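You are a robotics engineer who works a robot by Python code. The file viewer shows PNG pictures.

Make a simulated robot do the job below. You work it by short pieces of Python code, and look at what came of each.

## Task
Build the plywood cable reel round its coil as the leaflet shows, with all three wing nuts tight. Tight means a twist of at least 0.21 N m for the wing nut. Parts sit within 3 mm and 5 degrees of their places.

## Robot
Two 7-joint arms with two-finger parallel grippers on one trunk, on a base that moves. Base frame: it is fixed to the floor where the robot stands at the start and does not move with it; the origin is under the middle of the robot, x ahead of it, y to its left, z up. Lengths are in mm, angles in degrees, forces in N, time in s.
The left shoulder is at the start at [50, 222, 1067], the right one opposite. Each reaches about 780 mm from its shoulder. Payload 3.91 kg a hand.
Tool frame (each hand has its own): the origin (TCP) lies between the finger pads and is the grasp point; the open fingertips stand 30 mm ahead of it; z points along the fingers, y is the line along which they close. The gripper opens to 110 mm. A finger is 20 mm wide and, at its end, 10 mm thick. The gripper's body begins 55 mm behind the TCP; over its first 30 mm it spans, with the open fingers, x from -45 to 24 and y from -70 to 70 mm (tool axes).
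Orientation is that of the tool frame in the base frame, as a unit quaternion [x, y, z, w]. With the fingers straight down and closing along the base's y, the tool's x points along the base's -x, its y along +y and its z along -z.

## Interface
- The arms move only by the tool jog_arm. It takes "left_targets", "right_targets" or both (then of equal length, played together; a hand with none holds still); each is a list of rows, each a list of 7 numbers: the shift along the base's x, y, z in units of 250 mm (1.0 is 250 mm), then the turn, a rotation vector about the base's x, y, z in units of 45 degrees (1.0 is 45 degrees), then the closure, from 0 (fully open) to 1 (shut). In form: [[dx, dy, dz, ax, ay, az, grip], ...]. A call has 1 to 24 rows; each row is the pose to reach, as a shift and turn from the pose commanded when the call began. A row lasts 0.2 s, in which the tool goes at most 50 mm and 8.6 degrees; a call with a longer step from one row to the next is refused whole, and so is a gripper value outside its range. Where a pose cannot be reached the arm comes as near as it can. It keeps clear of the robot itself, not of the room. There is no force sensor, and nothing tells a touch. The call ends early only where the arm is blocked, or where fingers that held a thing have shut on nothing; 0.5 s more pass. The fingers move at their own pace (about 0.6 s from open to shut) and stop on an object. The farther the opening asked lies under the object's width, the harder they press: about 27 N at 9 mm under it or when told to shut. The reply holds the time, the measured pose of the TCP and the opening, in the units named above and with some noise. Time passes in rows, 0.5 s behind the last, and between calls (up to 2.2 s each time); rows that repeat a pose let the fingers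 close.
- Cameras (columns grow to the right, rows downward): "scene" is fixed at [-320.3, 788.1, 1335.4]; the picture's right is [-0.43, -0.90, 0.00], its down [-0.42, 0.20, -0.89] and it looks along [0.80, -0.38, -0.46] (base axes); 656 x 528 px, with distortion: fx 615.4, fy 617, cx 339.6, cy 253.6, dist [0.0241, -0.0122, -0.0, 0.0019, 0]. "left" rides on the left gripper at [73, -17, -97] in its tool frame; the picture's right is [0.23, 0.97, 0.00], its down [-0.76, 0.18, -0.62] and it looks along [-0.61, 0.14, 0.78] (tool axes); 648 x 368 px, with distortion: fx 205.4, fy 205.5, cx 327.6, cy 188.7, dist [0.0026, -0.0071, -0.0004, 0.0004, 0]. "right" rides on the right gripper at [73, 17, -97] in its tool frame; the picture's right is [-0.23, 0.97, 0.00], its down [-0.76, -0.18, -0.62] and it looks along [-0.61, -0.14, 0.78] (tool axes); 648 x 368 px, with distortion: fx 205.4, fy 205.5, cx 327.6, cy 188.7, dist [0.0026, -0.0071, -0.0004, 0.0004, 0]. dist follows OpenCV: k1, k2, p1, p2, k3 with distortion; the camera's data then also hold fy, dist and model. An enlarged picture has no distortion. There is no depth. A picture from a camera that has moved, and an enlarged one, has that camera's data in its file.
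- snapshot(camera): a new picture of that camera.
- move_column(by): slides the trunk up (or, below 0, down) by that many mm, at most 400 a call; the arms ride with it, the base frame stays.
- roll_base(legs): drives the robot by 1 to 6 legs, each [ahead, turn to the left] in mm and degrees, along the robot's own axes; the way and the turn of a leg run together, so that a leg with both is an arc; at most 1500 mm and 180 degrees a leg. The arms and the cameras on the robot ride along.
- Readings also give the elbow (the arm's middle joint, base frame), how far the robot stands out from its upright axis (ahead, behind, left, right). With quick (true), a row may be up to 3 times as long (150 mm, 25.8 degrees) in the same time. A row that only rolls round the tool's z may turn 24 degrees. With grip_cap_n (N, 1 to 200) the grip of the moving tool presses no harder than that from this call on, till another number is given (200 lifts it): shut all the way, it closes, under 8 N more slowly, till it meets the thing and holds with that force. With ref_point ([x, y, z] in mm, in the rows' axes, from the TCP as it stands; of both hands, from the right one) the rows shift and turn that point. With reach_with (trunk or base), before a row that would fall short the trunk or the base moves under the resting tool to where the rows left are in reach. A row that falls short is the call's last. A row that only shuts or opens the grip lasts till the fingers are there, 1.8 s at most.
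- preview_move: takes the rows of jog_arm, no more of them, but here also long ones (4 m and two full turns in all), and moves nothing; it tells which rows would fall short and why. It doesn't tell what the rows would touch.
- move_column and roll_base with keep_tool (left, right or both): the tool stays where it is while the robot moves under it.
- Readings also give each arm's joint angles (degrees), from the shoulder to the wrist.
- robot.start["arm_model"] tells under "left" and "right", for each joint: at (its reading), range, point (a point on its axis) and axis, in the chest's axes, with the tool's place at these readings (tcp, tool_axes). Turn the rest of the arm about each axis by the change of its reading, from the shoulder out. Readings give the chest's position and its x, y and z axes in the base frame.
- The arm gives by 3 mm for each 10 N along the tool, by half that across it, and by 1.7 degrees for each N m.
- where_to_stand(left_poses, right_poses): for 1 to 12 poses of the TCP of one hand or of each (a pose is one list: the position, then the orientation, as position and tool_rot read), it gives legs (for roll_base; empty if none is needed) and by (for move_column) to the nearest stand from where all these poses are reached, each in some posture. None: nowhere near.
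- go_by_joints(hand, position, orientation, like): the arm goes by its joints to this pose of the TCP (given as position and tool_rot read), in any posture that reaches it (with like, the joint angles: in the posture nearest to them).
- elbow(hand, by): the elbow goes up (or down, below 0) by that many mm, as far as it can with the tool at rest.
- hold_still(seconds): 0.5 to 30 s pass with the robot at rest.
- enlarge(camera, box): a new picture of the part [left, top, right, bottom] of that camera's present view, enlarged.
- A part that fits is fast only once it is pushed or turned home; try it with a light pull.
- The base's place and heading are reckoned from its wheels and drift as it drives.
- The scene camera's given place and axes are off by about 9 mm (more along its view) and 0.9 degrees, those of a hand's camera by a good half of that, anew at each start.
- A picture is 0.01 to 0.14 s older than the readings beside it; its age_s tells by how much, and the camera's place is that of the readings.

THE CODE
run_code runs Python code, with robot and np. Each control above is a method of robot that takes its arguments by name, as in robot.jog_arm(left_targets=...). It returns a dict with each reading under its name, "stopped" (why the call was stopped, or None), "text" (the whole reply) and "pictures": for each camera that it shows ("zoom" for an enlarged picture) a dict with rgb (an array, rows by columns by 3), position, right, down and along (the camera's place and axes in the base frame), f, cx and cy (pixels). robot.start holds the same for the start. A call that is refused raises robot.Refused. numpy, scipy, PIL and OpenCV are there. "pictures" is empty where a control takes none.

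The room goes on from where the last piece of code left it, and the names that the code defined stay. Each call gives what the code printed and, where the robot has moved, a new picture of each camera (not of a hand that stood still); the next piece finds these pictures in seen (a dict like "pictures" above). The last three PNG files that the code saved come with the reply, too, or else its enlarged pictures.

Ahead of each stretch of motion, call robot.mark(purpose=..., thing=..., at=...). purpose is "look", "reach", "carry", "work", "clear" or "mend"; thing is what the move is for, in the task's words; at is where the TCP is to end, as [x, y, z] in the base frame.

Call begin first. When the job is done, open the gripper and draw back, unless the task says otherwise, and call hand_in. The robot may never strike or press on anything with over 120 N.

Request:
begin()

```text
The code runs in /workdir/runs/start0.
time: 0.0
left_position: [296.2, 393.2, 1082.3]
left_tool_rot: [0.0, 1.0, 0.001, 0.0]
left_width: 110.0
left_joint angles: [14.5, 113.8, 11.1, 111.3, 122.1, -104.3, 24.7]
left_elbow: [37.1, 492.3, 1191.8]
right_position: [340.1, 35.2, 1134.8]
right_tool_rot: [0.0, 1.0, -0.001, 0.0]
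right_width: 110.1
right_joint angles: [114.1, 3.4, -67.1, 82.7, 113.2, -115.2, 89.5]
right_elbow: [319.5, -223.6, 1193.4]
trunk travel left (down, up): [-309.0, 174.0]
robot x, y, heading: [2.0, -2.3, 0.1]
stands out: [393.0, 293.0, 564.0, 293.0]
chest position: [-0.5, 1.5, 1067.0]
chest axes: [[1.0, 0.0, 0.0], [0.0, 1.0, 0.0], [0.0, 0.0, 1.0]]
at 0 s; pictures: scene, right, left
```

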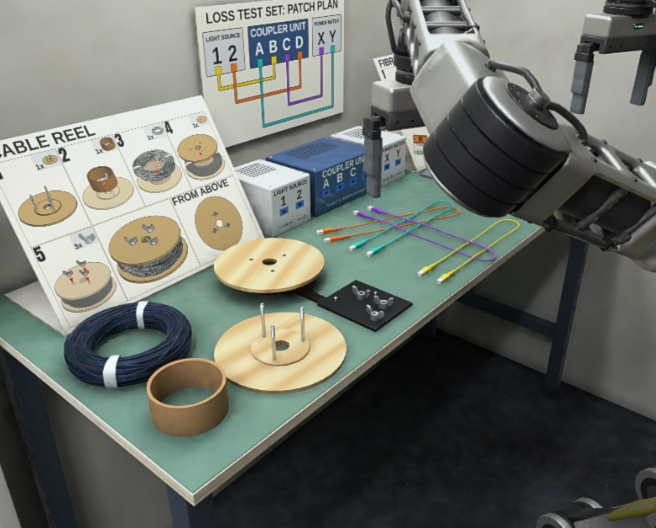

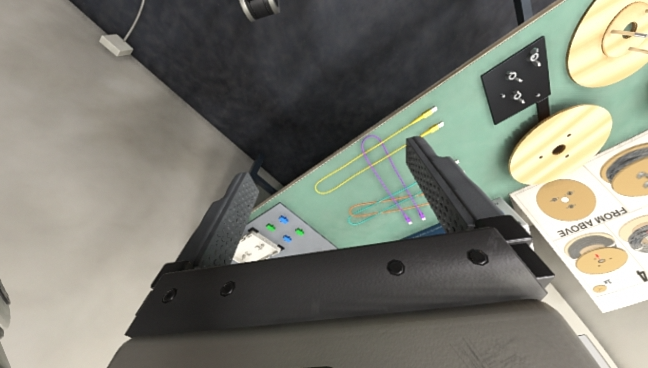

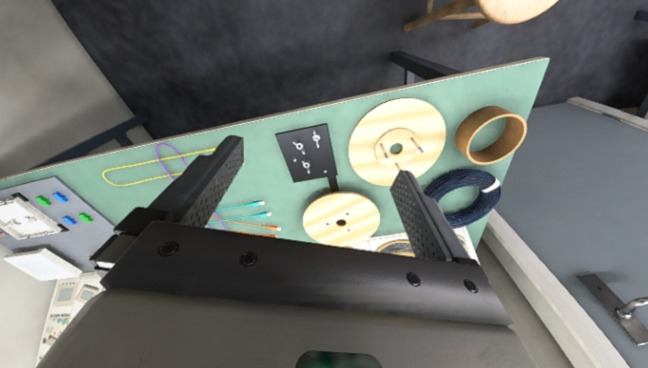

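```python
import pprint
from PIL import Image
print(robot.start.keys())
for k,v in robot.start.items():
    if k not in('pictures','text'): pprint.pprint((k,v))
for c,p in robot.start['pictures'].items():
    print(c,{k:(v if k!='rgb' else v.shape) for k,v in p.items()})
r=robot.enlarge(camera='scene',box=[0,90,250,340])
p=r['pictures']['zoom']; print({k:(v if k!='rgb' else v.shape) for k,v in p.items()}); print(r['text'])
Image.fromarray(p['rgb']).save('a.png')
```

```text
dict_keys(['stopped', 'text', 'time', 'left_position', 'left_tool_rot', 'left_width', 'left_joint angles', 'left_elbow', 'right_position', 'right_tool_rot', 'right_width', 'right_joint angles', 'right_elbow', 'trunk travel left (down, up)', 'robot x, y, heading', 'stands out', 'chest position', 'chest axes', 'pictures', 'arm_model'])
('stopped', None)
('time', 0.0)
('left_position', [296.2, 393.2, 1082.3])
('left_tool_rot', [0.0, 1.0, 0.001, 0.0])
('left_width', 110.0)
('left_joint angles', [14.5, 113.8, 11.1, 111.3, 122.1, -104.3, 24.7])
('left_elbow', [37.1, 492.3, 1191.8])
('right_position', [340.1, 35.2, 1134.8])
('right_tool_rot', [0.0, 1.0, -0.001, 0.0])
('right_width', 110.1)
('right_joint angles', [114.1, 3.4, -67.1, 82.7, 113.2, -115.2, 89.5])
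('right_elbow', [319.5, -223.6, 1193.4])
('trunk travel left (down, up)', [-309.0, 174.0])
('robot x, y, heading', [2.0, -2.3, 0.1])
('stands out', [393.0, 293.0, 564.0, 293.0])
('chest position', [-0.5, 1.5, 1067.0])
('chest axes', [[1.0, 0.0, 0.0], [0.0, 1.0, 0.0], [0.0, 0.0, 1.0]])
('arm_model',
 {'left': {'at': [14.49, 113.79, 11.14, 111.27, 122.1, -104.28, 24.67],
           'axis': [[0.0, -1.0, 0.0],
                    [0.9682, 0.0, 0.2502],
                    [0.1009, -0.915, -0.3906],
                    [0.4117, 0.3958, -0.8209],
                    [-0.8806, 0.4047, -0.2465],
                    [-0.4175, -0.9087, -0.0001],
                    [0.0, -0.0002, 1.0]],
           'point': [[50.0, 157.8, 0.0],
                     [50.0, 222.2, 0.0],
                     [41.0, 303.9, 34.9],
                     [38.1, 493.0, 124.6],
                     [123.9, 472.2, 157.6],
                     [296.4, 392.9, 205.9],
                     [296.4, 392.9, 150.9]],
           'range': [[-66.0, 170.0],
                     [-23.0, 147.0],
                     [-147.0, 147.0],
                     [2.0, 144.0],
                     [-164.0, 164.0],
                     [-115.0, 115.0],
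                     [-172.0, 172.0]],
           'slides': [False, False, False, False, False, False, False],
           'tcp': [296.4, 393.0, 15.9],
           'tool_axes': [[-1.0, 0.0001, 0.0],
                         [0.0001, 1.0, 0.0002],
                         [0.0, 0.0002, -1.0]]},
  'right': {'at': [114.07, 3.42, -67.14, 82.74, 113.22, -115.17, 89.53],
            'axis': [[0.0, -1.0, 0.0],
                     [0.4079, 0.0, -0.913],
                     [0.9114, -0.0596, 0.4072],
                     [-0.397, -0.3878, 0.8319],
                     [0.0077, 0.9049, 0.4255],
                     [1.0, -0.0082, -0.0006],
                     [-0.0006, 0.0002, -1.0]],
            'point': [[50.0, -157.8, 0.0],
                      [50.0, -222.2, 0.0],
                      [131.4, -227.6, 36.4],
                      [319.1, -221.6, 128.7],
                      [338.1, -141.7, 175.1],
                      [339.6, 35.5, 258.4],
                      [339.6, 35.5, 203.4]],
            'range': [[-66.0, 170.0],
                      [-23.0, 147.0],
                      [-147.0, 147.0],
                      [2.0, 144.0],
                      [-164.0, 164.0],
                      [-115.0, 115.0],
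                      [-172.0, 172.0]],
            'slides': [False, False, False, False, False, False, False],
            'tcp': [339.5, 35.6, 68.4],
            'tool_axes': [[-1.0, 0.0, 0.0006],
                          [0.0, 1.0, 0.0002],
                          [-0.0006, 0.0002, -1.0]]}})
scene {'position': array([-320.3,  788.1, 1335.4]), 'right': array([-0.4318, -0.9019,  0.    ]), 'down': array([-0.4157,  0.199 , -0.8875]), 'along': array([ 0.8004, -0.3832, -0.4609]), 'f': 615.4, 'cx': 339.6, 'cy': 253.6, 'fy': 617.0, 'dist': array([ 0.0241, -0.0122, -0.    ,  0.0019,  0.    ]), 'model': 'radial', 'age_s': 0.019, 'rgb': (528, 656, 3)}
right {'position': array([ 267.3,   53.2, 1231.6]), 'right': array([0.2267, 0.974 , 0.0011]), 'down': array([ 0.7619, -0.178 ,  0.6228]), 'along': array([ 0.6069, -0.1404, -0.7823]), 'f': 205.4, 'cx': 327.6, 'cy': 188.7, 'fy': 205.5, 'dist': array([ 0.0026, -0.0071, -0.0004,  0.0004,  0.    ]), 'model': 'radial', 'age_s': 0.047, 'rgb': (368, 648, 3)}
left {'position': array([ 223.3,  375.4, 1179.7]), 'right': array([-0.2276,  0.9738,  0.0016]), 'down': array([0.761 , 0.1769, 0.6241]), 'along': array([ 0.6075,  0.1433, -0.7813]), 'f': 205.4, 'cx': 327.6, 'cy': 188.7, 'fy': 205.5, 'dist': array([ 0.0026, -0.0071, -0.0004,  0.0004,  0.    ]), 'model': 'radial', 'age_s': 0.044, 'rgb': (368, 648, 3)}
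{'position': array([-320.3,  788.1, 1335.4]), 'right': array([-0.4318, -0.9019,  0.    ]), 'down': array([-0.4157,  0.199 , -0.8875]), 'along': array([ 0.8004, -0.3832, -0.4609]), 'f': 1302.8, 'cx': 723.7, 'cy': 344.9, 'age_s': 0.019, 'rgb': (527, 656, 3)}
2.12 times; it has an f, cx and cy of its own
at 0 s; pictures: a.png
```

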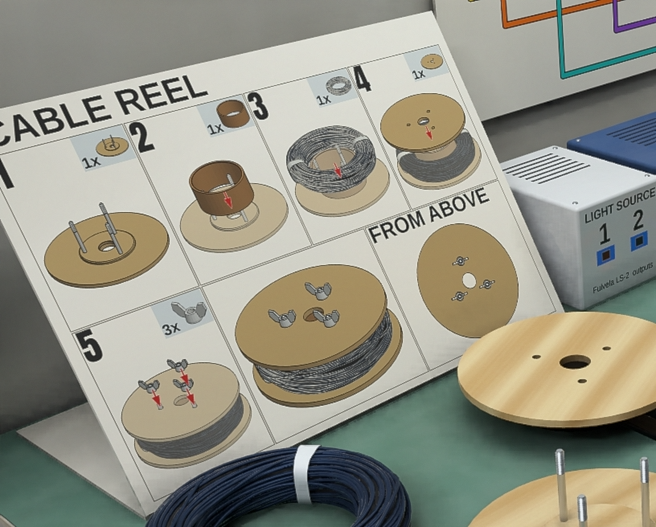

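```python
Z={}
def zoom(cam,box,name):
    r=robot.enlarge(camera=cam,box=box)
    p=r['pictures']['zoom']; Z[name]=p
    Image.fromarray(p['rgb']).save(name+'.png')
    return p
zoom('scene',[0,110,130,230],'l1')
zoom('scene',[120,100,250,220],'l2')
zoom('scene',[30,180,250,330],'l3')
```

```text
at 0 s; pictures: l1.png, l2.png, l3.png
```

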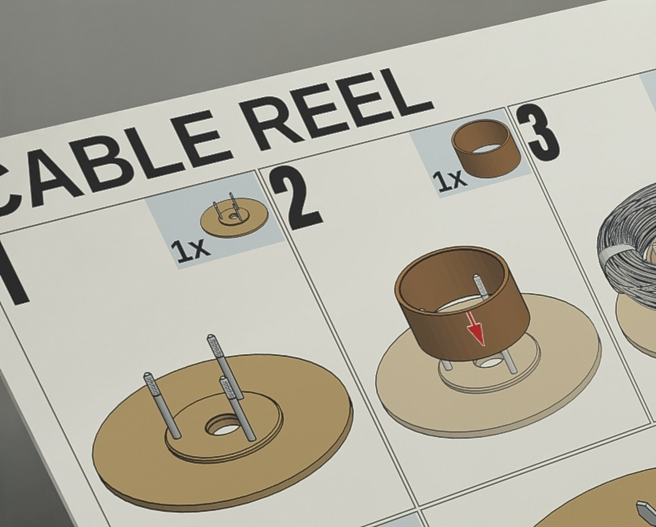

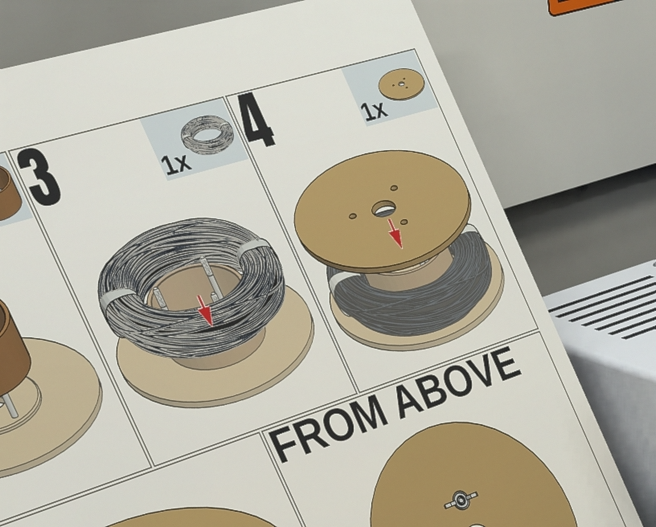

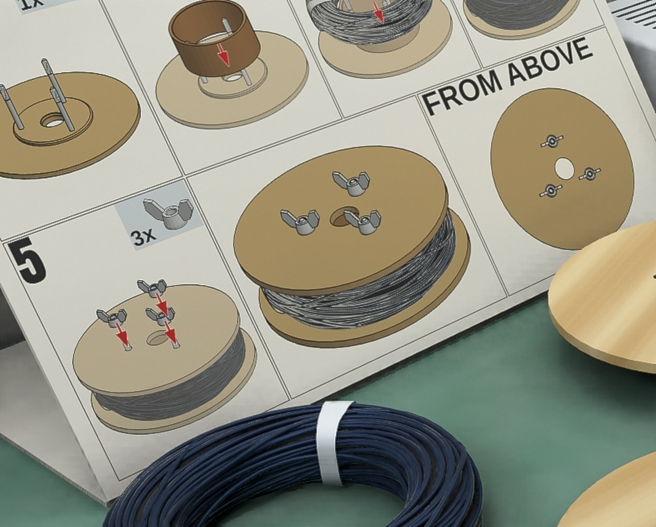

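```python
zoom('scene',[205,280,355,400],'s_base')
zoom('scene',[205,215,345,325],'s_top')
zoom('scene',[310,260,420,345],'s_nuts')
```

```text
at 0 s; pictures: s_base.png, s_top.png, s_nuts.png
```

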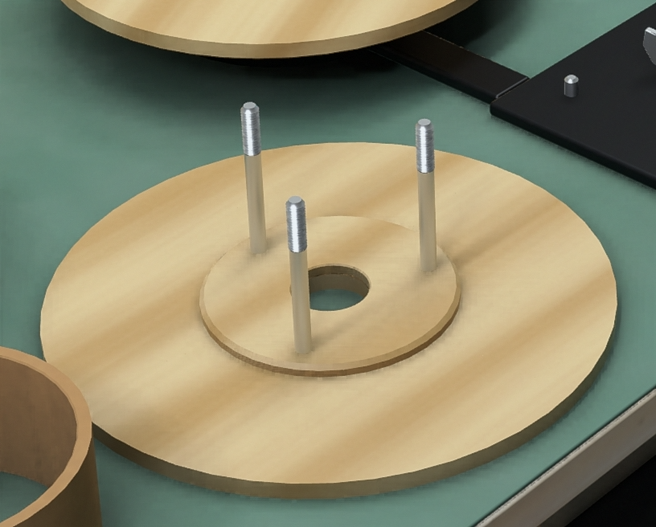

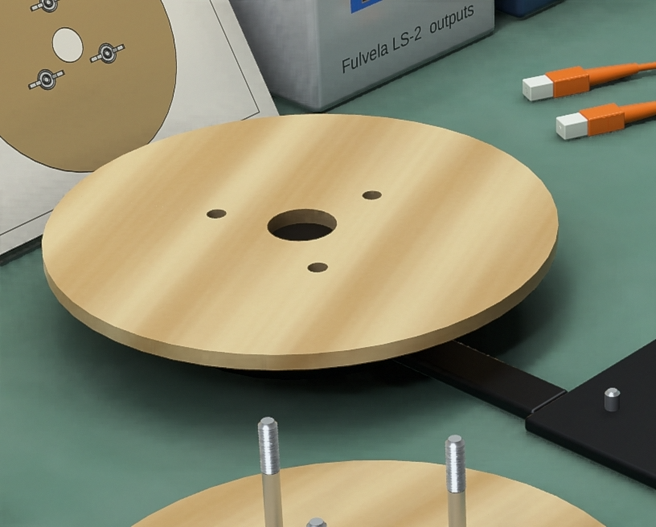

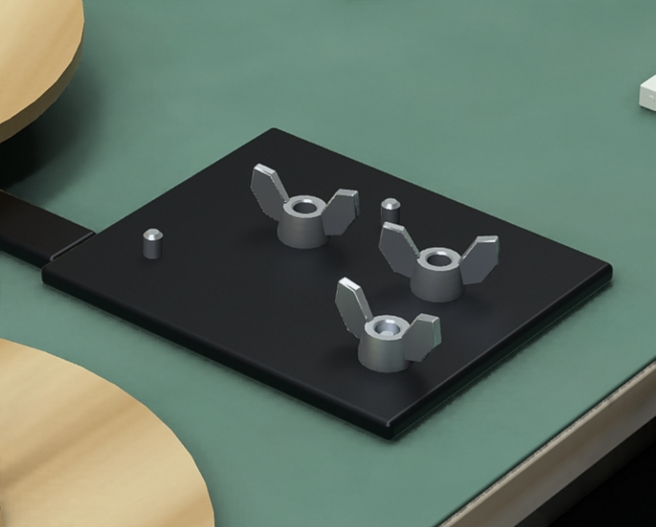

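```python
zoom('scene',[130,345,250,445],'s_drum')
zoom('scene',[55,285,205,405],'s_coil')
zoom('left',[260,80,540,260],'L_all')
```

```text
at 0 s; pictures: s_drum.png, s_coil.png, L_all.png
```

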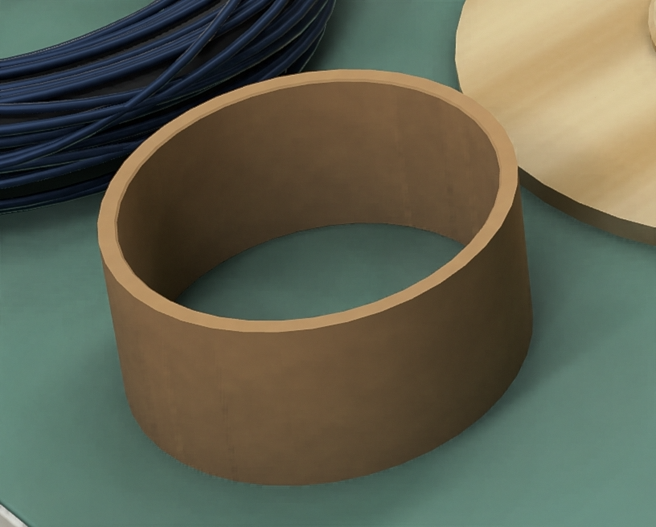

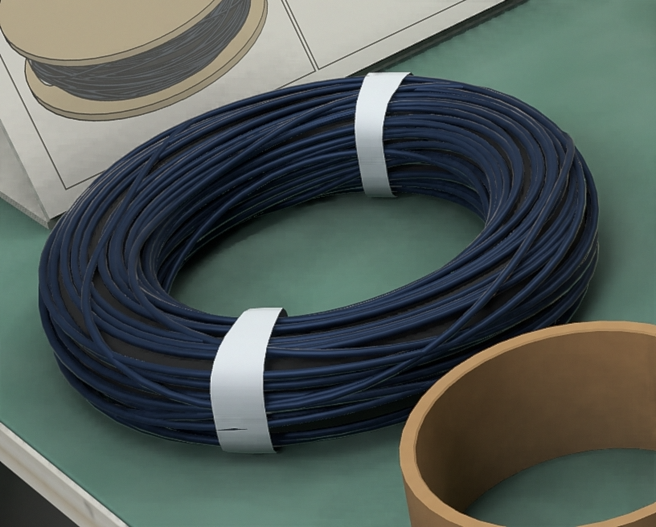

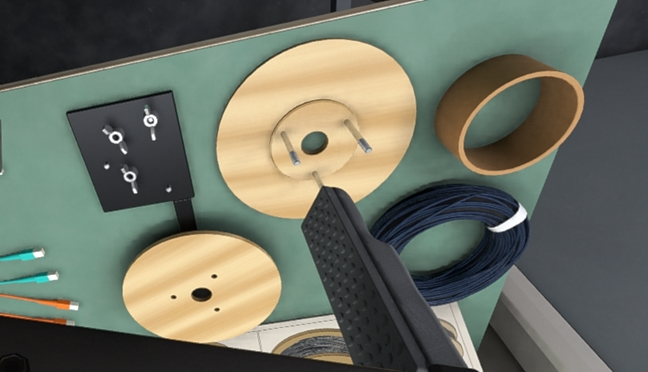

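```python
zoom('left',[335,90,465,195],'L_base')
zoom('left',[295,180,395,255],'L_top')
zoom('left',[265,118,355,190],'L_nuts')
```

```text
at 0 s; pictures: L_base.png, L_top.png, L_nuts.png
```

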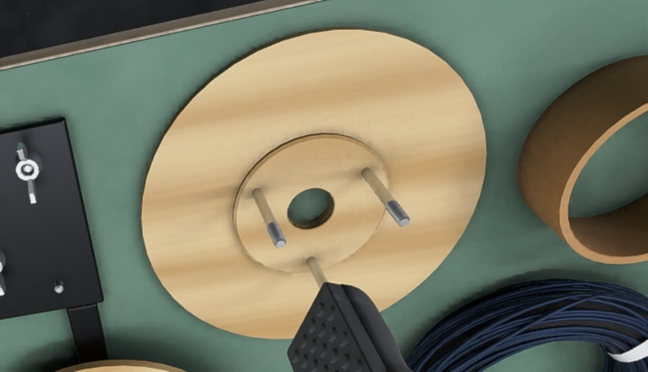

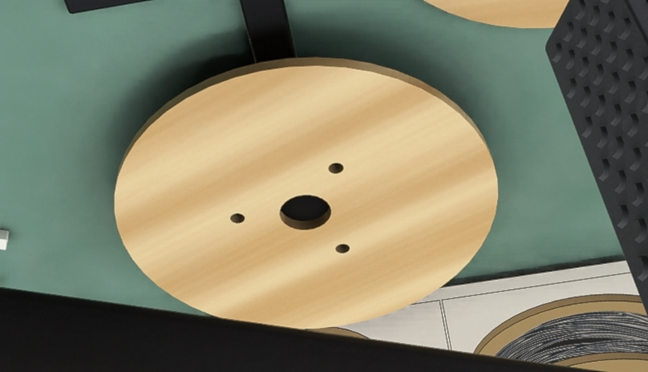

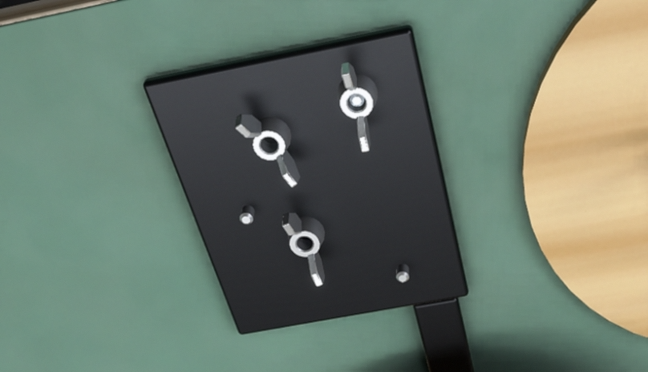

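```python
zoom('right',[540,0,648,95],'R_base')
zoom('right',[495,95,625,195],'R_top')
zoom('right',[465,30,565,130],'R_nuts')
```

```text
at 0 s; pictures: R_base.png, R_top.png, R_nuts.png
```

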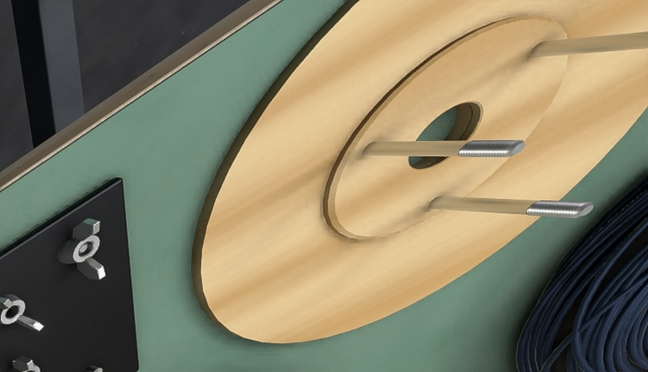

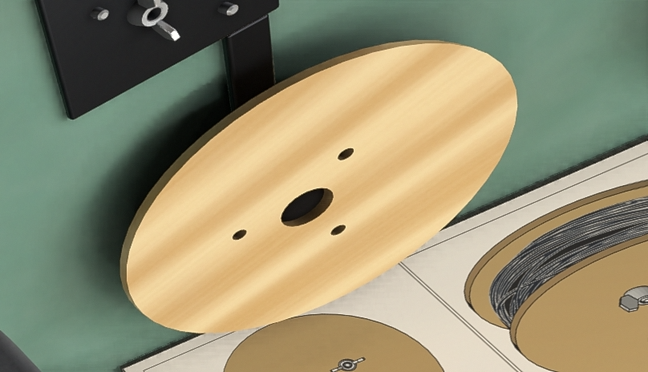

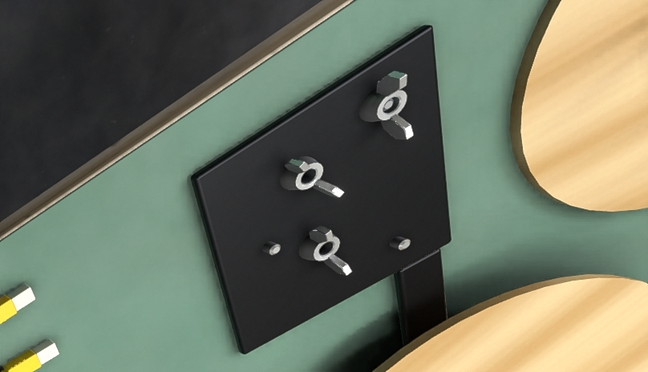

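```python
zoom('left',[440,95,545,175],'L_drum')
zoom('left',[405,155,520,235],'L_coil')
zoom('left',[360,120,440,180],'L_base2')
```

```text
at 0 s; pictures: L_drum.png, L_coil.png, L_base2.png
```

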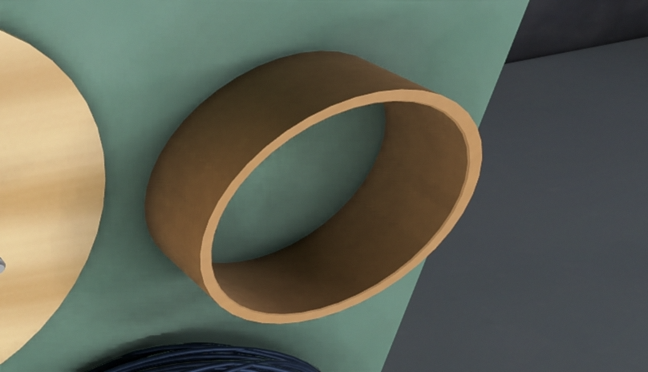

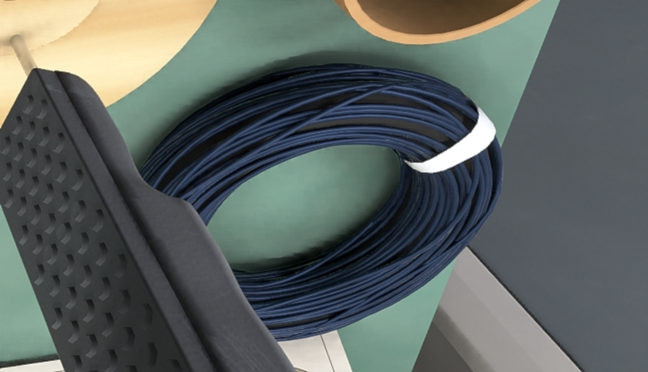

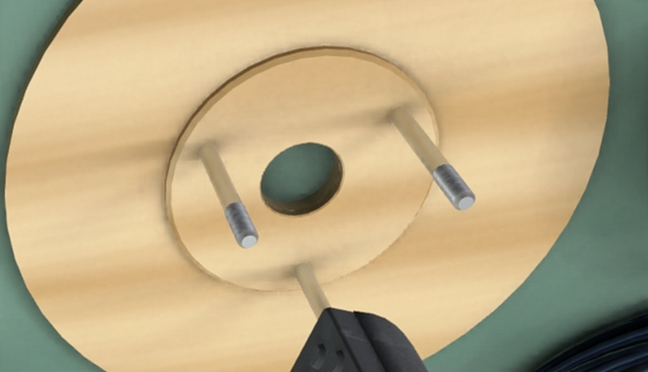

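```python
from scipy.spatial.transform import Rotation as Rot
from scipy.optimize import least_squares
import cv2
np.set_printoptions(precision=2,suppress=True,linewidth=160)
def camR(p):
    M=np.array([p['right'],p['down'],p['along']]).T
    u,s,vt=np.linalg.svd(M); return u@vt
def cam(p,c=None):
    R=camR(p); t=np.array(p['position'],float)
    if c is not None:
        t=t+R@c[:3]; R=R@Rot.from_rotvec(np.radians(c[3:6])).as_matrix()
    return R,t
def proj(p,X,c=None):
    R,t=cam(p,c); X=np.asarray(X,float)
    q=(X-t)@R
    x=q[...,0]/q[...,2]; y=q[...,1]/q[...,2]
    if 'dist' in p:
        k1,k2,p1,p2,k3=p['dist']; r2=x*x+y*y
        s=1+k1*r2+k2*r2*r2+k3*r2**3
        x,y=x*s+2*p1*x*y+p2*(r2+2*x*x), y*s+p1*(r2+2*y*y)+2*p2*x*y
    return np.stack([p['f']*x+p['cx'],p.get('fy',p['f'])*y+p['cy']],-1)
def ray(p,uv,c=None):
    R,t=cam(p,c); uv=np.asarray(uv,float)
    if 'dist' in p:
        K=np.array([[p['f'],0,p['cx']],[0,p.get('fy',p['f']),p['cy']],[0,0,1]])
        xy=cv2.undistortPoints(uv.reshape(-1,1,2),K,np.array(p['dist'])).reshape(uv.shape)
    else:
        xy=(uv-[p['cx'],p['cy']])/p['f']
    d=np.concatenate([xy,np.ones(xy.shape[:-1]+(1,))],-1)@R.T
    return t,d/np.linalg.norm(d,axis=-1,keepdims=True)
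def onz(p,uv,z,c=None):
    t,d=ray(p,uv,c); s=(z-t[2])/d[...,2]; return t+d*s[...,None]
def tri(rays):
    A=np.zeros((3,3));b=np.zeros(3)
    for t,d in rays:
        M=np.eye(3)-np.outer(d,d);A+=M;b+=M@t
    X=np.linalg.solve(A,b)
    return X,[float(np.linalg.norm(np.cross(X-t,d))) for t,d in rays]
obs={
'A':{'s_base':(250,105),'R_base':(586,209)},
'B':{'s_base':(424,122),'L_base2':(249,241),'R_base':(517,147)},
'C':{'s_base':(295,200),'L_base2':(466,202)},
'h1':{'s_top':(216,213.5),'L_top':(342.5,248),'R_top':(338,230)},
'h2':{'s_top':(372,195),'L_top':(237,218),'R_top':(239,234.5)},
'h3':{'s_top':(317.5,267),'L_top':(336,168),'R_top':(346,154)},
'hc':{'s_top':(302,224.5),'L_top':(305,212),'R_top':(307,207)},
'n1':{'s_nuts':(304,206),'L_nuts':(304.5,243),'R_nuts':(327,248)},
'n2':{'s_nuts':(438,259),'L_nuts':(268.5,145),'R_nuts':(309,176)},
'n3':{'s_nuts':(386,326),'L_nuts':(356.5,102),'R_nuts':(392,105)},
'p1':{'s_nuts':(152,233),'L_nuts':(402.5,275),'R_nuts':(404,243)},
'p2':{'s_nuts':(390,203),'L_nuts':(246,218),'R_nuts':(275,249)},
'k1':{'s_nuts':(389,425),'L_nuts':(410,30),'R_nuts':(430,28)},
'k2':{'s_nuts':(611,265),'L_nuts':(146,84),'R_nuts':(196,178)},
'bc':{'s_base':(329.5,287),'L_base2':(302,179),'R_base':(446,135.5)},
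}
for k,o in obs.items():
    X,e=tri([ray(Z[n],uv) for n,uv in o.items()]); print(k,X,np.round(e,1))
keys=list(obs)
X0=np.array([tri([ray(Z[n],uv) for n,uv in obs[k].items()])[0] for k in keys])
ci={'s':0,'L':1,'R':2}
sig=np.array([[5,5,8,.55,.55,.55],[3,3,3,.3,.3,.3],[3,3,3,.3,.3,.3]])
def res(v):
    C=v[:18].reshape(3,6);X=v[18:].reshape(-1,3);r=list((C/sig).ravel())
    for i,k in enumerate(keys):
        for n,uv in obs[k].items():
            r+=list((proj(Z[n],X[i],C[ci[n[0]]])-uv)/1.0)
    return np.array(r)
s=least_squares(res,np.r_[np.zeros(18),X0.ravel()])
C=s.x[:18].reshape(3,6);P=dict(zip(keys,s.x[18:].reshape(-1,3)))
print(C);print(np.sqrt(np.mean(s.fun[18:]**2)))
cov=np.linalg.inv(s.jac.T@s.jac);sd=np.sqrt(np.diag(cov))
for i,k in enumerate(keys):print(k,P[k],sd[18+3*i:21+3*i])
```

```text
A [406.73 564.59 865.91] [2. 2.]
B [374.56 517.9  866.3 ] [3.9 3.6 0.5]
C [350.4  571.07 865.58] [3.5 3.5]
h1 [605.85 519.21 834.4 ] [4.6 4.2 0.4]
h2 [595.61 461.38 834.27] [5.1 4.5 0.6]
h3 [550.89 499.44 834.34] [4.8 4.2 0.6]
hc [583.86 493.32 834.42] [4.7 4.2 0.5]
n1 [452.1  383.29 814.01] [4.9 3.8 1.4]
n2 [412.78 363.17 813.39] [5.  3.8 1.6]
n3 [388.53 391.99 813.76] [4.5 3.5 1.4]
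p1 [460.25 425.23 811.32] [4.2 3.7 0.8]
p2 [447.75 358.77 810.91] [5.  3.9 1.4]
k1 [361.74 405.73 803.31] [4.8 3.5 1.6]
k2 [403.9  314.34 803.05] [5.3 3.9 1.8]
bc [377.77 552.06 809.28] [3.8 3.3 0.9]
[[ 0.47 -0.18  1.83  0.21 -0.4  -0.1 ]
 [ 0.77 -0.69  0.6   0.11 -0.01  0.04]
 [-0.39  0.81 -0.58 -0.02 -0.01  0.12]]
0.3841915860253099
A [410.05 567.79 866.98] [3.12 3.5  3.73]
B [376.27 520.03 866.81] [2.88 3.2  3.63]
C [351.4  573.2  866.88] [2.83 3.47 3.63]
h1 [609.95 522.26 833.35] [4.5  3.61 4.36]
h2 [599.59 464.14 833.25] [4.38 3.31 4.33]
h3 [554.18 502.17 833.65] [4.03 3.42 4.22]
hc [587.66 496.19 833.5 ] [4.29 3.44 4.3 ]
n1 [454.23 385.41 814.32] [3.3  2.83 4.16]
n2 [414.56 365.2  814.09] [3.07 2.74 4.09]
n3 [390.19 393.98 814.68] [2.95 2.8  4.02]
p1 [462.62 427.47 811.64] [3.37 2.99 4.18]
p2 [449.84 360.85 811.35] [3.28 2.76 4.19]
k1 [363.17 407.54 804.44] [2.85 2.84 4.04]
k2 [405.53 316.29 804.14] [3.04 2.64 4.2 ]
bc [379.33 554.05 809.95] [3.04 3.49 4.09]
at 0 s; pictures: none, as the robot has not moved
```

```python
CC={'s':C[0].copy(),'L':C[1].copy(),'R':C[2].copy()}
def circ(c,r,n=180,a0=0,a1=360):
    a=np.radians(np.linspace(a0,a1,n)); return np.stack([c[0]+r*np.cos(a),c[1]+r*np.sin(a),np.full(n,c[2])],-1)
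def fitcirc(views,x0,fixz=None):
    def f(v):
        z=v[2] if fixz is None else fixz
        r=[]
        for n,pts in views.items():
            X=onz(Z[n],np.array(pts,float),z,CC[n[0]])
            r+=list(np.linalg.norm(X[:,:2]-v[:2],axis=1)-v[3])
        if fixz is not None: r.append(v[2]-fixz)
        return r
    s=least_squares(f,x0,loss='soft_l1',f_scale=0.3); return s.x,float(np.sqrt(np.mean(s.fun**2)))
def draw(n,curves,out=None,c=None,sc=1.5,pts=None):
    p=Z[n]; im=cv2.resize(np.ascontiguousarray(p['rgb']),None,fx=sc,fy=sc,interpolation=cv2.INTER_CUBIC)
    cols=[(255,0,0),(0,255,0),(0,128,255),(255,0,255),(255,255,0),(0,255,255)]
    for i,cu in enumerate(curves):
        uv=(proj(p,np.atleast_2d(cu),CC[n[0]] if c is None else c)+0.5)*sc-0.5
        for u in uv:
            if np.all(np.abs(u)<5000): cv2.circle(im,(int(round(u[0]*16)),int(round(u[1]*16))),12,cols[i%6],-1,cv2.LINE_AA,4)
    Image.fromarray(im).save((out or n+'_o')+'.png')
print('drum top outer',fitcirc({'s_drum':[(98,228),(345,69),(519,167),(270,332),(150,140),(450,278)],'L_drum':[(200,262),(410,89),(482,150),(283,323),(300,121),(400,279)]},[250,700,850,48]))
print('drum top inner',fitcirc({'s_drum':[(117,225),(345,81),(501,170),(270,320)],'L_drum':[(212,258),(402,101),(468,157),(285,313)]},[250,700,850,44]))
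print('drum bottom outer',fitcirc({'s_drum':[(290,485),(530,345),(130,415),(440,447),(190,467)],'L_drum':[(146,205),(322,51),(200,105),(260,66)]},[250,700,800,48]))
print('base top',fitcirc({'s_base':[(41,320),(340,142),(617,290),(320,484),(130,448),(520,426)],'L_base':[(141,218),(487,140),(355,29),(260,338)],'R_base':[(201,270),(275,343),(480,246)]},[380,553,805,90]))
print('top top',fitcirc({'s_top':[(42,247),(320,114),(558,215),(280,355)],'L_top':[(114,200),(498,190),(310,66)],'R_top':[(127,275),(200,332),(518,95),(440,42)]},[587,496,833,90]))
print('hub',fitcirc({'s_base':[(203,300),(330,215),(457,288),(330,365)],'L_base2':[(171,200),(330,55),(433,135),(275,290)]},[380,553,810,42]))
for z in (795,798,801):
    print(z,onz(robot.start['pictures']['scene'],[(194,493),(0,338),(545,228),(63,332),(265,237)],z,CC['s']))
```

```text
drum top outer (array([310.93, 700.8 , 844.89,  47.93]), 0.2115143330515301)
drum top inner (array([310.82, 700.87, 844.67,  43.49]), 0.22319585620752502)
drum bottom outer (array([311.01, 701.58, 800.38,  48.08]), 0.33296034977854083)
base top (array([379.69, 553.93, 805.74,  94.92]), 3.09450869922813)
top top (array([587.32, 496.24, 833.54,  94.9 ]), 0.23360214535233736)
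hub (array([379.92, 553.7 , 809.47,  41.78]), 0.3546131236694893)
795 [[183.47 727.5  795.  ]
 [599.11 924.01 795.  ]
 [552.84 -92.4  795.  ]
 [575.25 837.2  795.  ]
 [761.51 446.67 795.  ]]
798 [[180.67 727.83 798.  ]
 [594.01 923.24 798.  ]
 [547.99 -87.51 798.  ]
 [570.28 836.92 798.  ]
 [755.5  448.56 798.  ]]
801 [[177.88 728.16 801.  ]
 [588.91 922.48 801.  ]
 [543.15 -82.62 801.  ]
 [565.31 836.64 801.  ]
 [749.5  450.45 801.  ]]
at 0 s; pictures: none, as the robot has not moved
```

```python
zoom('scene',[320,60,490,210],'s_lg')
zoom('scene',[520,0,656,120],'s_rg')
zoom('left',[340,0,648,175],'L_stool')
print('hole',fitcirc({'s_top':[(267,226),(337,223),(302,208.5),(302,240.5)],'L_top':[(279.5,212),(331,212),(305,194.5),(305,229.5)]},[587,496,833,13]))
print('base top',fitcirc({'s_base':[(41,320),(340,142),(617,290),(320,484),(130,448),(520,426)],'L_base':[(141,218),(487,140),(355,29),(260,338)],'R_base':[(201,270),(275,343)]},[380,553,805,90]))
pl=robot.start['pictures']['left']
print('stool foot',onz(pl,[(405,27),(478,24),(393,57)],0,CC['L']),'seat',onz(pl,[(480,5),(515,23),(556,2)],480,CC['L']))
ps=robot.start['pictures']['scene']
print('legs',onz(ps,[(552,392),(428,338),(540,520),(590,497)],0,CC['s']))
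```

```text
hole (array([587.64, 496.3 , 833.62,  12.83]), 0.13736413070016965)
base top (array([379.73, 554.06, 805.81,  94.98]), 0.4782646020472428)
stool foot [[ 148.87  719.78    0.  ]
 [  61.91 1035.3     0.  ]
 [ 268.35  715.07    0.  ]] seat [[ 92.46 746.8  480.  ]
 [101.25 862.63 480.  ]
 [ 36.25 935.58 480.  ]]
legs [[ 832.95 -523.06    0.  ]
 [1265.13 -320.61    0.  ]
 [ 460.85 -144.57    0.  ]
 [ 461.76 -315.17    0.  ]]
at 0 s; pictures: s_lg.png, s_rg.png, L_stool.png
```

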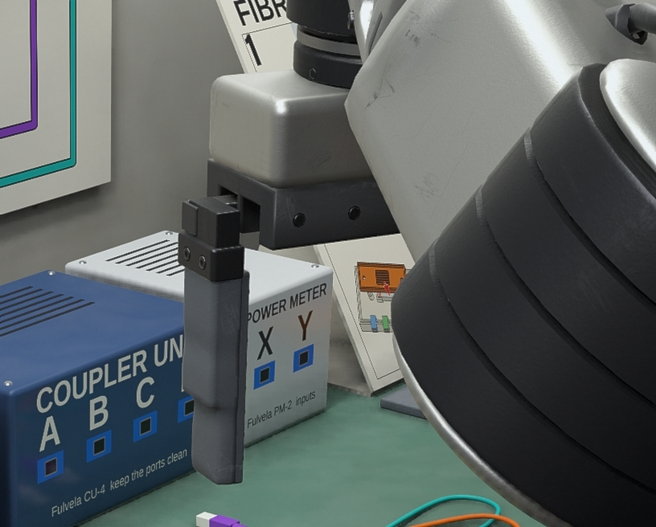

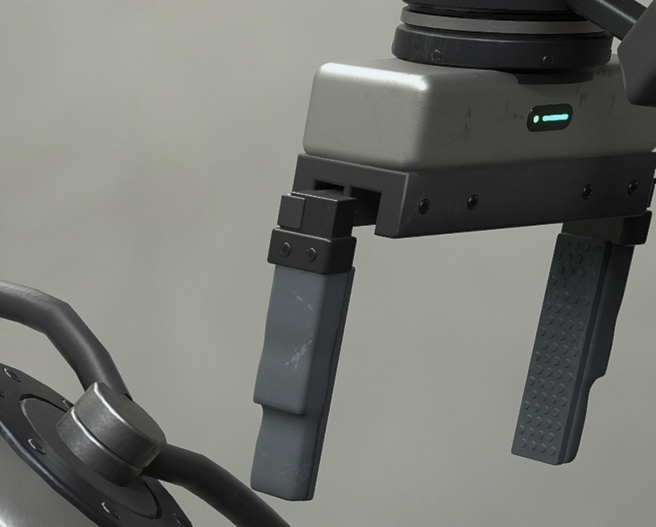

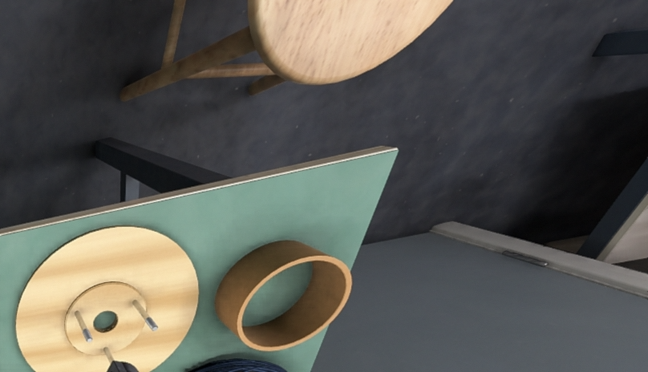

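```python
zoom('scene',[500,420,656,528],'s_wheel')
zoom('right',[180,0,340,90],'R_wheel')
pr=robot.start['pictures']['right']
for z in (0,40,80,150,250): print(z,onz(pr,[(258,8)],z,CC['R']),onz(ps,[(560,520),(590,505),(656,505)],z,CC['s']))
for z in (450,550,650,700):
    X=onz(Z['L_stool'],[(248,10),(262,55),(310,85),(380,66),(450,2)],z,CC['L'])
    s=least_squares(lambda v:np.linalg.norm(X[:,:2]-v[:2],axis=1)-v[2],[0,750,150]);print(z,s.x)
print(onz(Z['L_stool'],[(125,97),(251,92),(100,152)],0,CC['L']))
# coil: torus-like silhouette fit
outer={'s_coil':[(39,290),(100,172),(200,110),(320,79),(450,80),(550,120),(599,220),(580,305),(60,375),(140,430),(320,440)],'L_coil':[(145,165),(230,88),(330,64),(430,78),(503,165),(470,240),(400,298),(300,337)]}
inner={'s_coil':[(170,290),(220,240),(300,205),(420,196),(482,228),(440,266),(340,305),(210,313)],'L_coil':[(210,220),(280,162),(360,145),(402,170),(370,222),(300,260),(250,272)]}
def sdf(v,n,uv):
    t,d=ray(Z[n],uv,CC[n[0]]); zs=np.linspace(795,850,221); X=t+d*((zs-t[2])/d[2])[:,None]
    rr=np.linalg.norm(X[:,:2]-v[:2],axis=1)
    e=((np.abs(rr-v[2])/v[3])**2.5+(np.abs(zs-800-v[4])/v[4])**2.5)**(1/2.5)
    return (e.min()-1)*v[3]
s=least_squares(lambda v:[sdf(v,n,uv) for D in(outer,inner) for n in D for uv in D[n]],[470,740,70,18,18],diff_step=1e-3)
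print('coil',s.x,s.fun); coil=s.x
```

```text
0 [[ 136.51 -237.      0.  ]] [[ 439.4  -190.92    0.  ]
 [ 442.31 -295.61    0.  ]
 [ 370.06 -452.08    0.  ]]
40 [[ 140.76 -227.59   40.  ]] [[ 416.68 -161.61   40.  ]
 [ 419.5  -263.16   40.  ]
 [ 349.41 -414.95   40.  ]]
80 [[ 145.01 -218.19   80.  ]] [[ 393.95 -132.31   80.  ]
 [ 396.69 -230.72   80.  ]
 [ 328.76 -377.82   80.  ]]
150 [[ 152.45 -201.73  150.  ]] [[ 354.18  -81.02  150.  ]
 [ 356.76 -173.95  150.  ]
 [ 292.63 -312.84  150.  ]]
250 [[ 163.07 -178.23  250.  ]] [[ 297.36   -7.76  250.  ]
 [ 299.72  -92.84  250.  ]
 [ 241.   -220.01  250.  ]]
450 [-39.   827.72 148.28]
550 [ -3.06 765.75 127.93]
650 [ 32.89 703.79 107.59]
700 [ 50.86 672.8   97.41]
[[ 154.43  730.65    0.  ]
 [  76.9  1021.46    0.  ]
 [ 273.07  719.33    0.  ]]
coil [469.35 749.28  68.96  18.42  18.33] [ 0.36  1.29  1.99  1.37  0.59 -0.18 -1.02  0.76  1.58  0.75 -0.36 -0.36  2.24 -0.73 -1.87 -0.18 -1.52 -1.72 -0.74  0.02  1.34  1.16  1.32 -0.06  0.2   0.44
 -1.1  -0.21 -0.94 -0.12 -0.13  0.16  0.97 -0.69]
at 0 s; pictures: s_wheel.png, R_wheel.png
```

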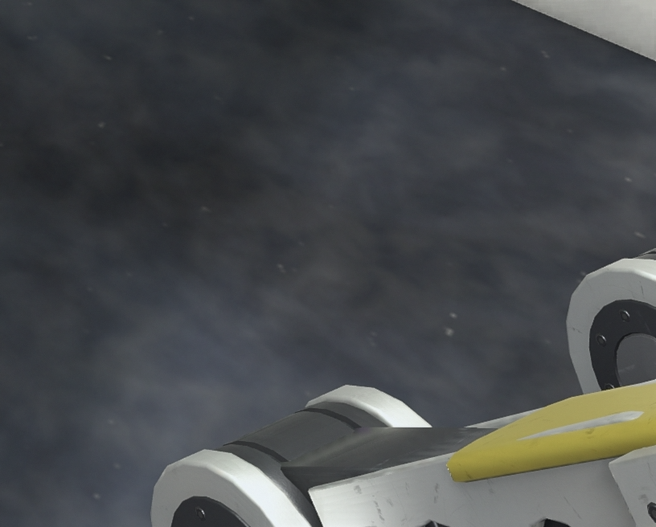

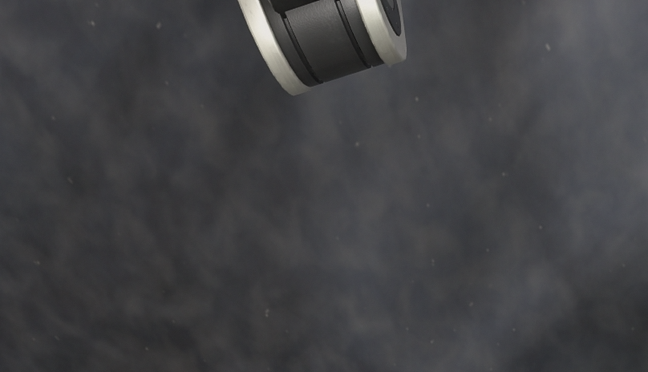

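```python
for n in Z:
    if n[0]!='s': print(n,Z[n]['position'],np.array(Z[n]['right'])*100,np.array(Z[n]['along'])*100)
r=robot.snapshot(camera='left'); print(r.keys()); print(r['text'])
AM=robot.start['arm_model']
def fk(h,q):
    m=AM[h];R=np.eye(3);t=np.zeros(3);pts=[]
    for a,p,q0,qi in zip(m['axis'],m['point'],m['at'],q):
        a=np.array(a);a=a/np.linalg.norm(a);p=np.array(p)
        pts.append(R@p+t)
        Ri=Rot.from_rotvec(a*np.radians(qi-q0)).as_matrix()
        t=R@(p-Ri@p)+t;R=R@Ri
    return R@np.array(m['tcp'])+t,R@np.array(m['tool_axes']).T,np.array(pts)
for h in AM:
    q=np.array(AM[h]['at']);
    for e in (2,15,30,60,144):
        q[3]=e;_,_,pts=fk(h,q);print(h,e,np.linalg.norm(pts[5]-pts[1]))
R0=Rot.from_quat([0,1,0,0])
def down(yaw): return Rot.from_euler('z',yaw,degrees=True)*R0
def pose(p,yaw): return list(map(float,p))+list(down(yaw).as_quat())
r=robot.where_to_stand(left_poses=[pose([311,701,845],40),pose([411,712,845],-50),pose([411,712,930],-50),pose([380,554,850],30)],right_poses=[pose([555,460,858],130),pose([410,568,890],40),pose([351,573,890],40),pose([415,365,836],40)])
print(r['text'])
```

```text
l1 [-320.3  788.1 1335.4] [-43.18 -90.19   0.  ] [ 80.04 -38.32 -46.09]
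l2 [-320.3  788.1 1335.4] [-43.18 -90.19   0.  ] [ 80.04 -38.32 -46.09]
l3 [-320.3  788.1 1335.4] [-43.18 -90.19   0.  ] [ 80.04 -38.32 -46.09]
L_all [ 223.3  375.4 1179.7] [-22.76  97.38   0.16] [ 60.75  14.33 -78.13]
L_base [ 223.3  375.4 1179.7] [-22.76  97.38   0.16] [ 60.75  14.33 -78.13]
L_top [ 223.3  375.4 1179.7] [-22.76  97.38   0.16] [ 60.75  14.33 -78.13]
L_nuts [ 223.3  375.4 1179.7] [-22.76  97.38   0.16] [ 60.75  14.33 -78.13]
R_base [ 267.3   53.2 1231.6] [22.67 97.4   0.11] [ 60.69 -14.04 -78.23]
R_top [ 267.3   53.2 1231.6] [22.67 97.4   0.11] [ 60.69 -14.04 -78.23]
R_nuts [ 267.3   53.2 1231.6] [22.67 97.4   0.11] [ 60.69 -14.04 -78.23]
L_drum [ 223.3  375.4 1179.7] [-22.76  97.38   0.16] [ 60.75  14.33 -78.13]
L_coil [ 223.3  375.4 1179.7] [-22.76  97.38   0.16] [ 60.75  14.33 -78.13]
L_base2 [ 223.3  375.4 1179.7] [-22.76  97.38   0.16] [ 60.75  14.33 -78.13]
L_stool [ 223.3  375.4 1179.7] [-22.76  97.38   0.16] [ 60.75  14.33 -78.13]
R_wheel [ 267.3   53.2 1231.6] [22.67 97.4   0.11] [ 60.69 -14.04 -78.23]
dict_keys(['stopped', 'text', 'taken', 'pictures'])
taken
left 2 586.2756562371684
left 15 585.873693465484
left 30 576.0581504221482
left 60 527.2030023318093
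left 144 219.1737912335618
right 2 586.2353142949714
right 15 585.8240520544701
right 30 575.9985665912111
right 60 527.1267018318407
right 144 219.07998699841062
legs: [[0.0, 78.7], [382.4, 0.0], [0.0, -63.7]]
by: 0.0
at 0 s; pictures: scene
```

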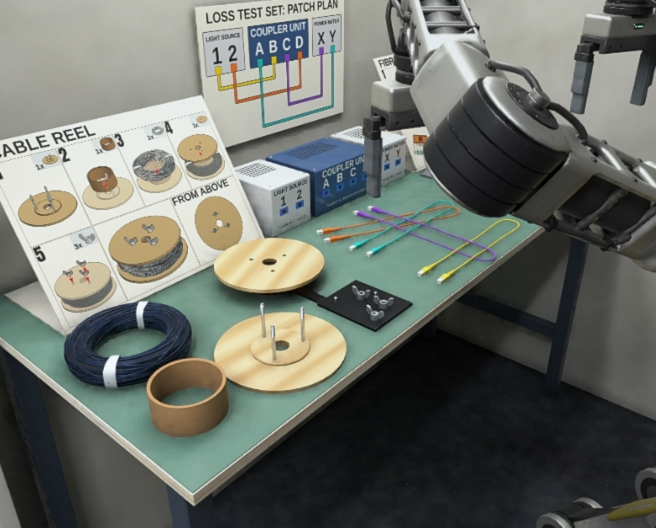

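```python
robot.mark(purpose='reach',thing='drum',at=[311,701,930])
r=robot.roll_base(legs=[[0,75.2],[276,0],[0,-43.3]])
print(r['text']); last=r
```

```text
time: 7.2
left_position: [142.9, 758.2, 1082.5]
left_tool_rot: [-0.26, 0.965, 0.0, 0.0]
left_width: 110.0
left_joint angles: [14.3, 113.9, 11.2, 111.2, 122.1, -104.2, 24.6]
left_elbow: [-128.3, 713.1, 1192.5]
right_position: [359.1, 470.8, 1135.1]
right_tool_rot: [-0.261, 0.965, -0.001, -0.001]
right_width: 110.1
right_joint angles: [114.1, 3.4, -67.1, 82.7, 113.2, -115.2, 89.5]
right_elbow: [471.1, 242.5, 1194.5]
trunk travel left (down, up): [-309.0, 174.0]
robot x, y, heading: [82.4, 268.9, 30.1]
stands out: [393.0, 293.0, 564.0, 293.0]
chest position: [85.7, 268.0, 1066.4]
chest axes: [[0.8642, 0.5031, 0.0002], [-0.5031, 0.8642, -0.0003], [-0.0003, 0.0001, 1.0]]
at 7 s; pictures: scene, right, left
```

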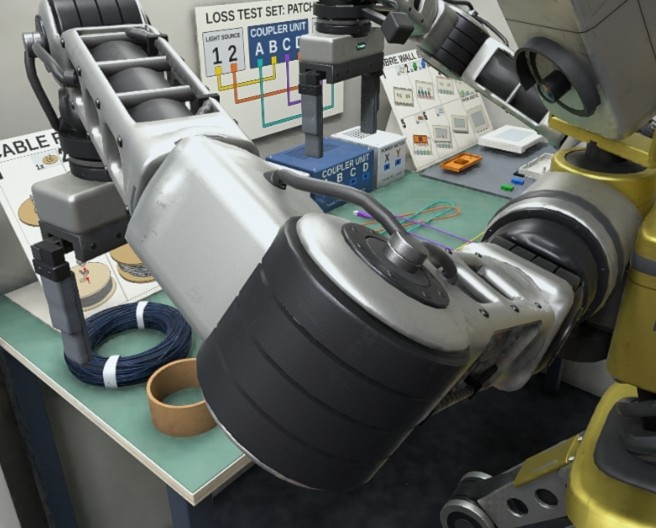

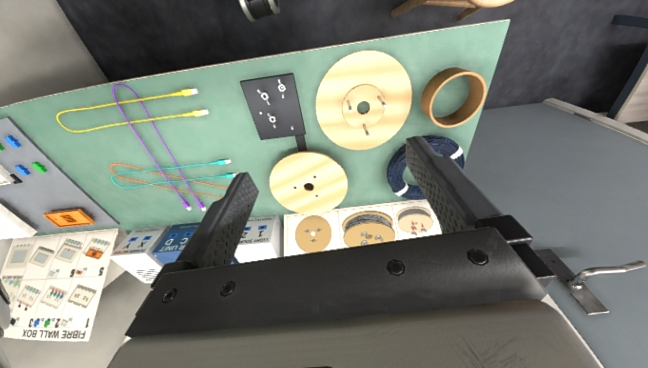

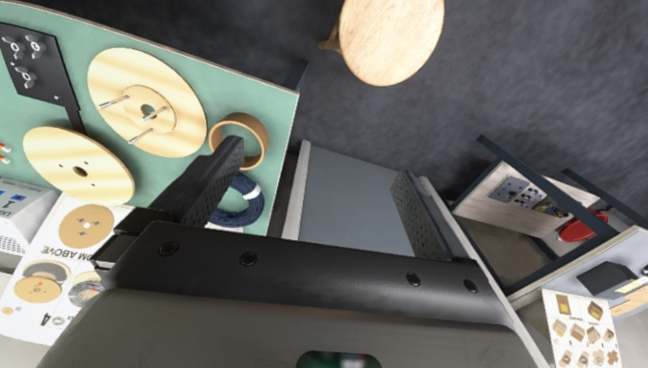

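```python
CUR={}; STOP={}; stopno=1
for n in Z: STOP[n]=0
def snap(cams=('left','right')):
    for c in cams: CUR[c]=robot.snapshot(camera=c)['pictures'][c]
def zoomat(camn,X,name,mag=6):
    p=CUR[camn]; H,W=p['rgb'].shape[:2]
    u=proj(p,X,CC[name[0]]); w=W/mag/2;h=H/mag/2
    u=np.clip(u,[w,h],[W-w,H-h])
    STOP[name]=stopno
    return zoom(camn,[int(round(u[0]-w)),int(round(u[1]-h)),int(round(u[0]+w)),int(round(u[1]+h))],name)
snap(('left','right','scene'))
zoomat('right',[380,554,830],'R1_base',5.5)
zoomat('right',P['hc'],'R1_top',5.5)
zoomat('right',[425,385,812],'R1_nuts',5.5)
print(CUR['right']['position'],seen['right']['position'],Z['R1_base']['position'])
for k in P: print(k,[proj(Z[n],P[k],CC['R']) for n in ('R1_base','R1_top','R1_nuts')])
```

```text
[ 288.5  448.3 1231.9] [ 288.5  448.3 1231.9] [ 288.5  448.3 1231.9]
A [array([341.99, 317.69]), array([ 655.11, -112.95]), array([841.13, 356.17])]
B [array([246.25, 174.71]), array([ 558.58, -257.1 ]), array([745.62, 213.53])]
C [array([437.53, 146.85]), array([ 751.42, -285.19]), array([936.44, 185.74])]
h1 [array([ 57.48, 661.81]), array([368.27, 233.97]), array([557.3 , 699.47])]
h2 [array([-62.62, 614.88]), array([247.19, 186.66]), array([437.48, 652.65])]
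h3 [array([ 46.77, 554.84]), array([357.48, 126.13]), array([546.62, 592.75])]
hc [array([ 14.03, 611.53]), array([324.47, 183.28]), array([513.96, 649.3 ])]
n1 [array([-187.16,  231.96]), array([ 121.63, -199.38]), array([313.24, 270.65])]
n2 [array([-230.27,  102.94]), array([  78.17, -329.46]), array([270.24, 141.93])]
n3 [array([-135.51,   55.29]), array([ 173.71, -377.5 ]), array([364.77,  94.4 ])]
p1 [array([-77.8 , 283.46]), array([ 231.89, -147.47]), array([422.35, 322.02])]
p2 [array([-251.71,  197.6 ]), array([  56.56, -234.03]), array([248.85, 236.36])]
k1 [array([-75.94, -24.72]), array([ 233.77, -458.16]), array([424.2 ,  14.57])]
k2 [array([-366.71,   22.29]), array([ -59.38, -410.76]), array([134.12,  61.48])]
bc [array([316.48, 164.89]), array([ 629.39, -267.  ]), array([815.68, 203.73])]
at 7 s; pictures: R1_base.png, R1_top.png, R1_nuts.png
```

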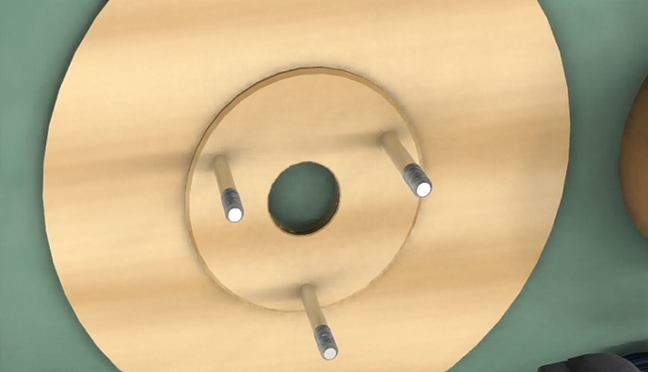

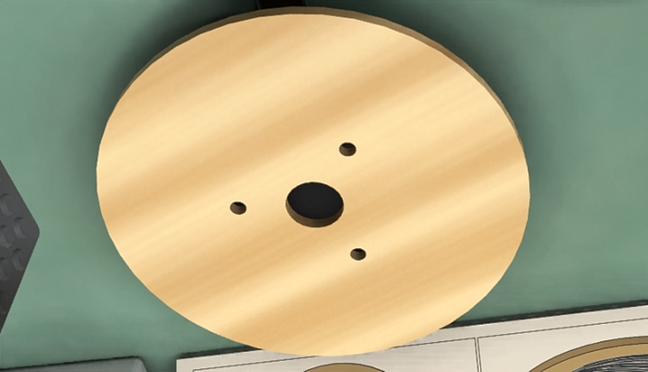

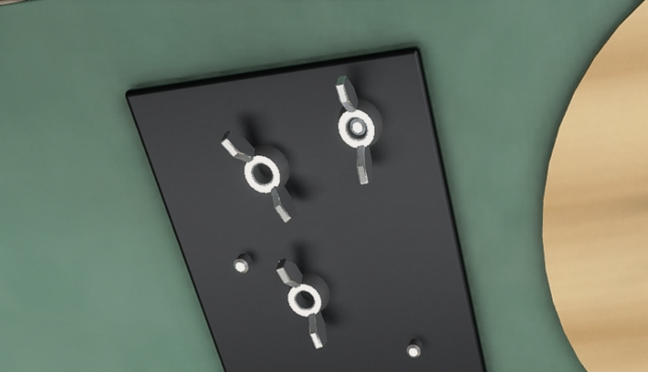

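```python
zoomat('left',[380,554,835],'L1_base',4.5)
zoomat('left',P['hc'],'L1_top',4.5)
zoomat('left',[425,385,812],'L1_nuts',4.5)
for k in P: print(k,[proj(Z[n],P[k],CC['L']) for n in ('L1_base','L1_top','L1_nuts')])
```

```text
A [array([293.04, 303.94]), array([550.35,  61.77]), array([596.77, 512.51])]
B [array([155.45, 142.4 ]), array([420.46, -90.72]), array([484.35, 380.53])]
C [array([352.76, 198.19]), array([606.73, -38.06]), array([645.56, 426.11])]
h1 [array([136.67, 496.51]), array([402.73, 243.57]), array([469.01, 669.85])]
h2 [array([-15.84, 411.86]), array([258.76, 163.65]), array([344.4 , 600.69])]
h3 [array([102.19, 398.78]), array([370.18, 151.3 ]), array([440.84, 590.  ])]
hc [array([ 75.62, 437.09]), array([345.09, 187.47]), array([419.12, 621.3 ])]
n1 [array([-209.84,   -4.04]), array([  75.61, -228.97]), array([185.89, 260.88])]
n2 [array([-295.99, -155.84]), array([  -5.71, -372.28]), array([115.51, 136.86])]
n3 [array([-176.94, -148.14]), array([ 106.67, -365.  ]), array([212.78, 143.15])]
p1 [array([-49.2 , 100.56]), array([ 227.26, -130.22]), array([317.14, 346.35])]
p2 [array([-298.22,  -72.67]), array([  -7.82, -293.75]), array([113.69, 204.82])]
k1 [array([ -83.35, -188.49]), array([ 195.02, -403.1 ]), array([289.24, 110.18])]
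k2 [array([-483.29, -321.68]), array([-182.54, -528.84]), array([-37.53,   1.36])]
bc [array([380.48, 169.93]), array([632.89, -64.74]), array([668.2 , 403.02])]
at 7 s; pictures: L1_base.png, L1_top.png, L1_nuts.png
```

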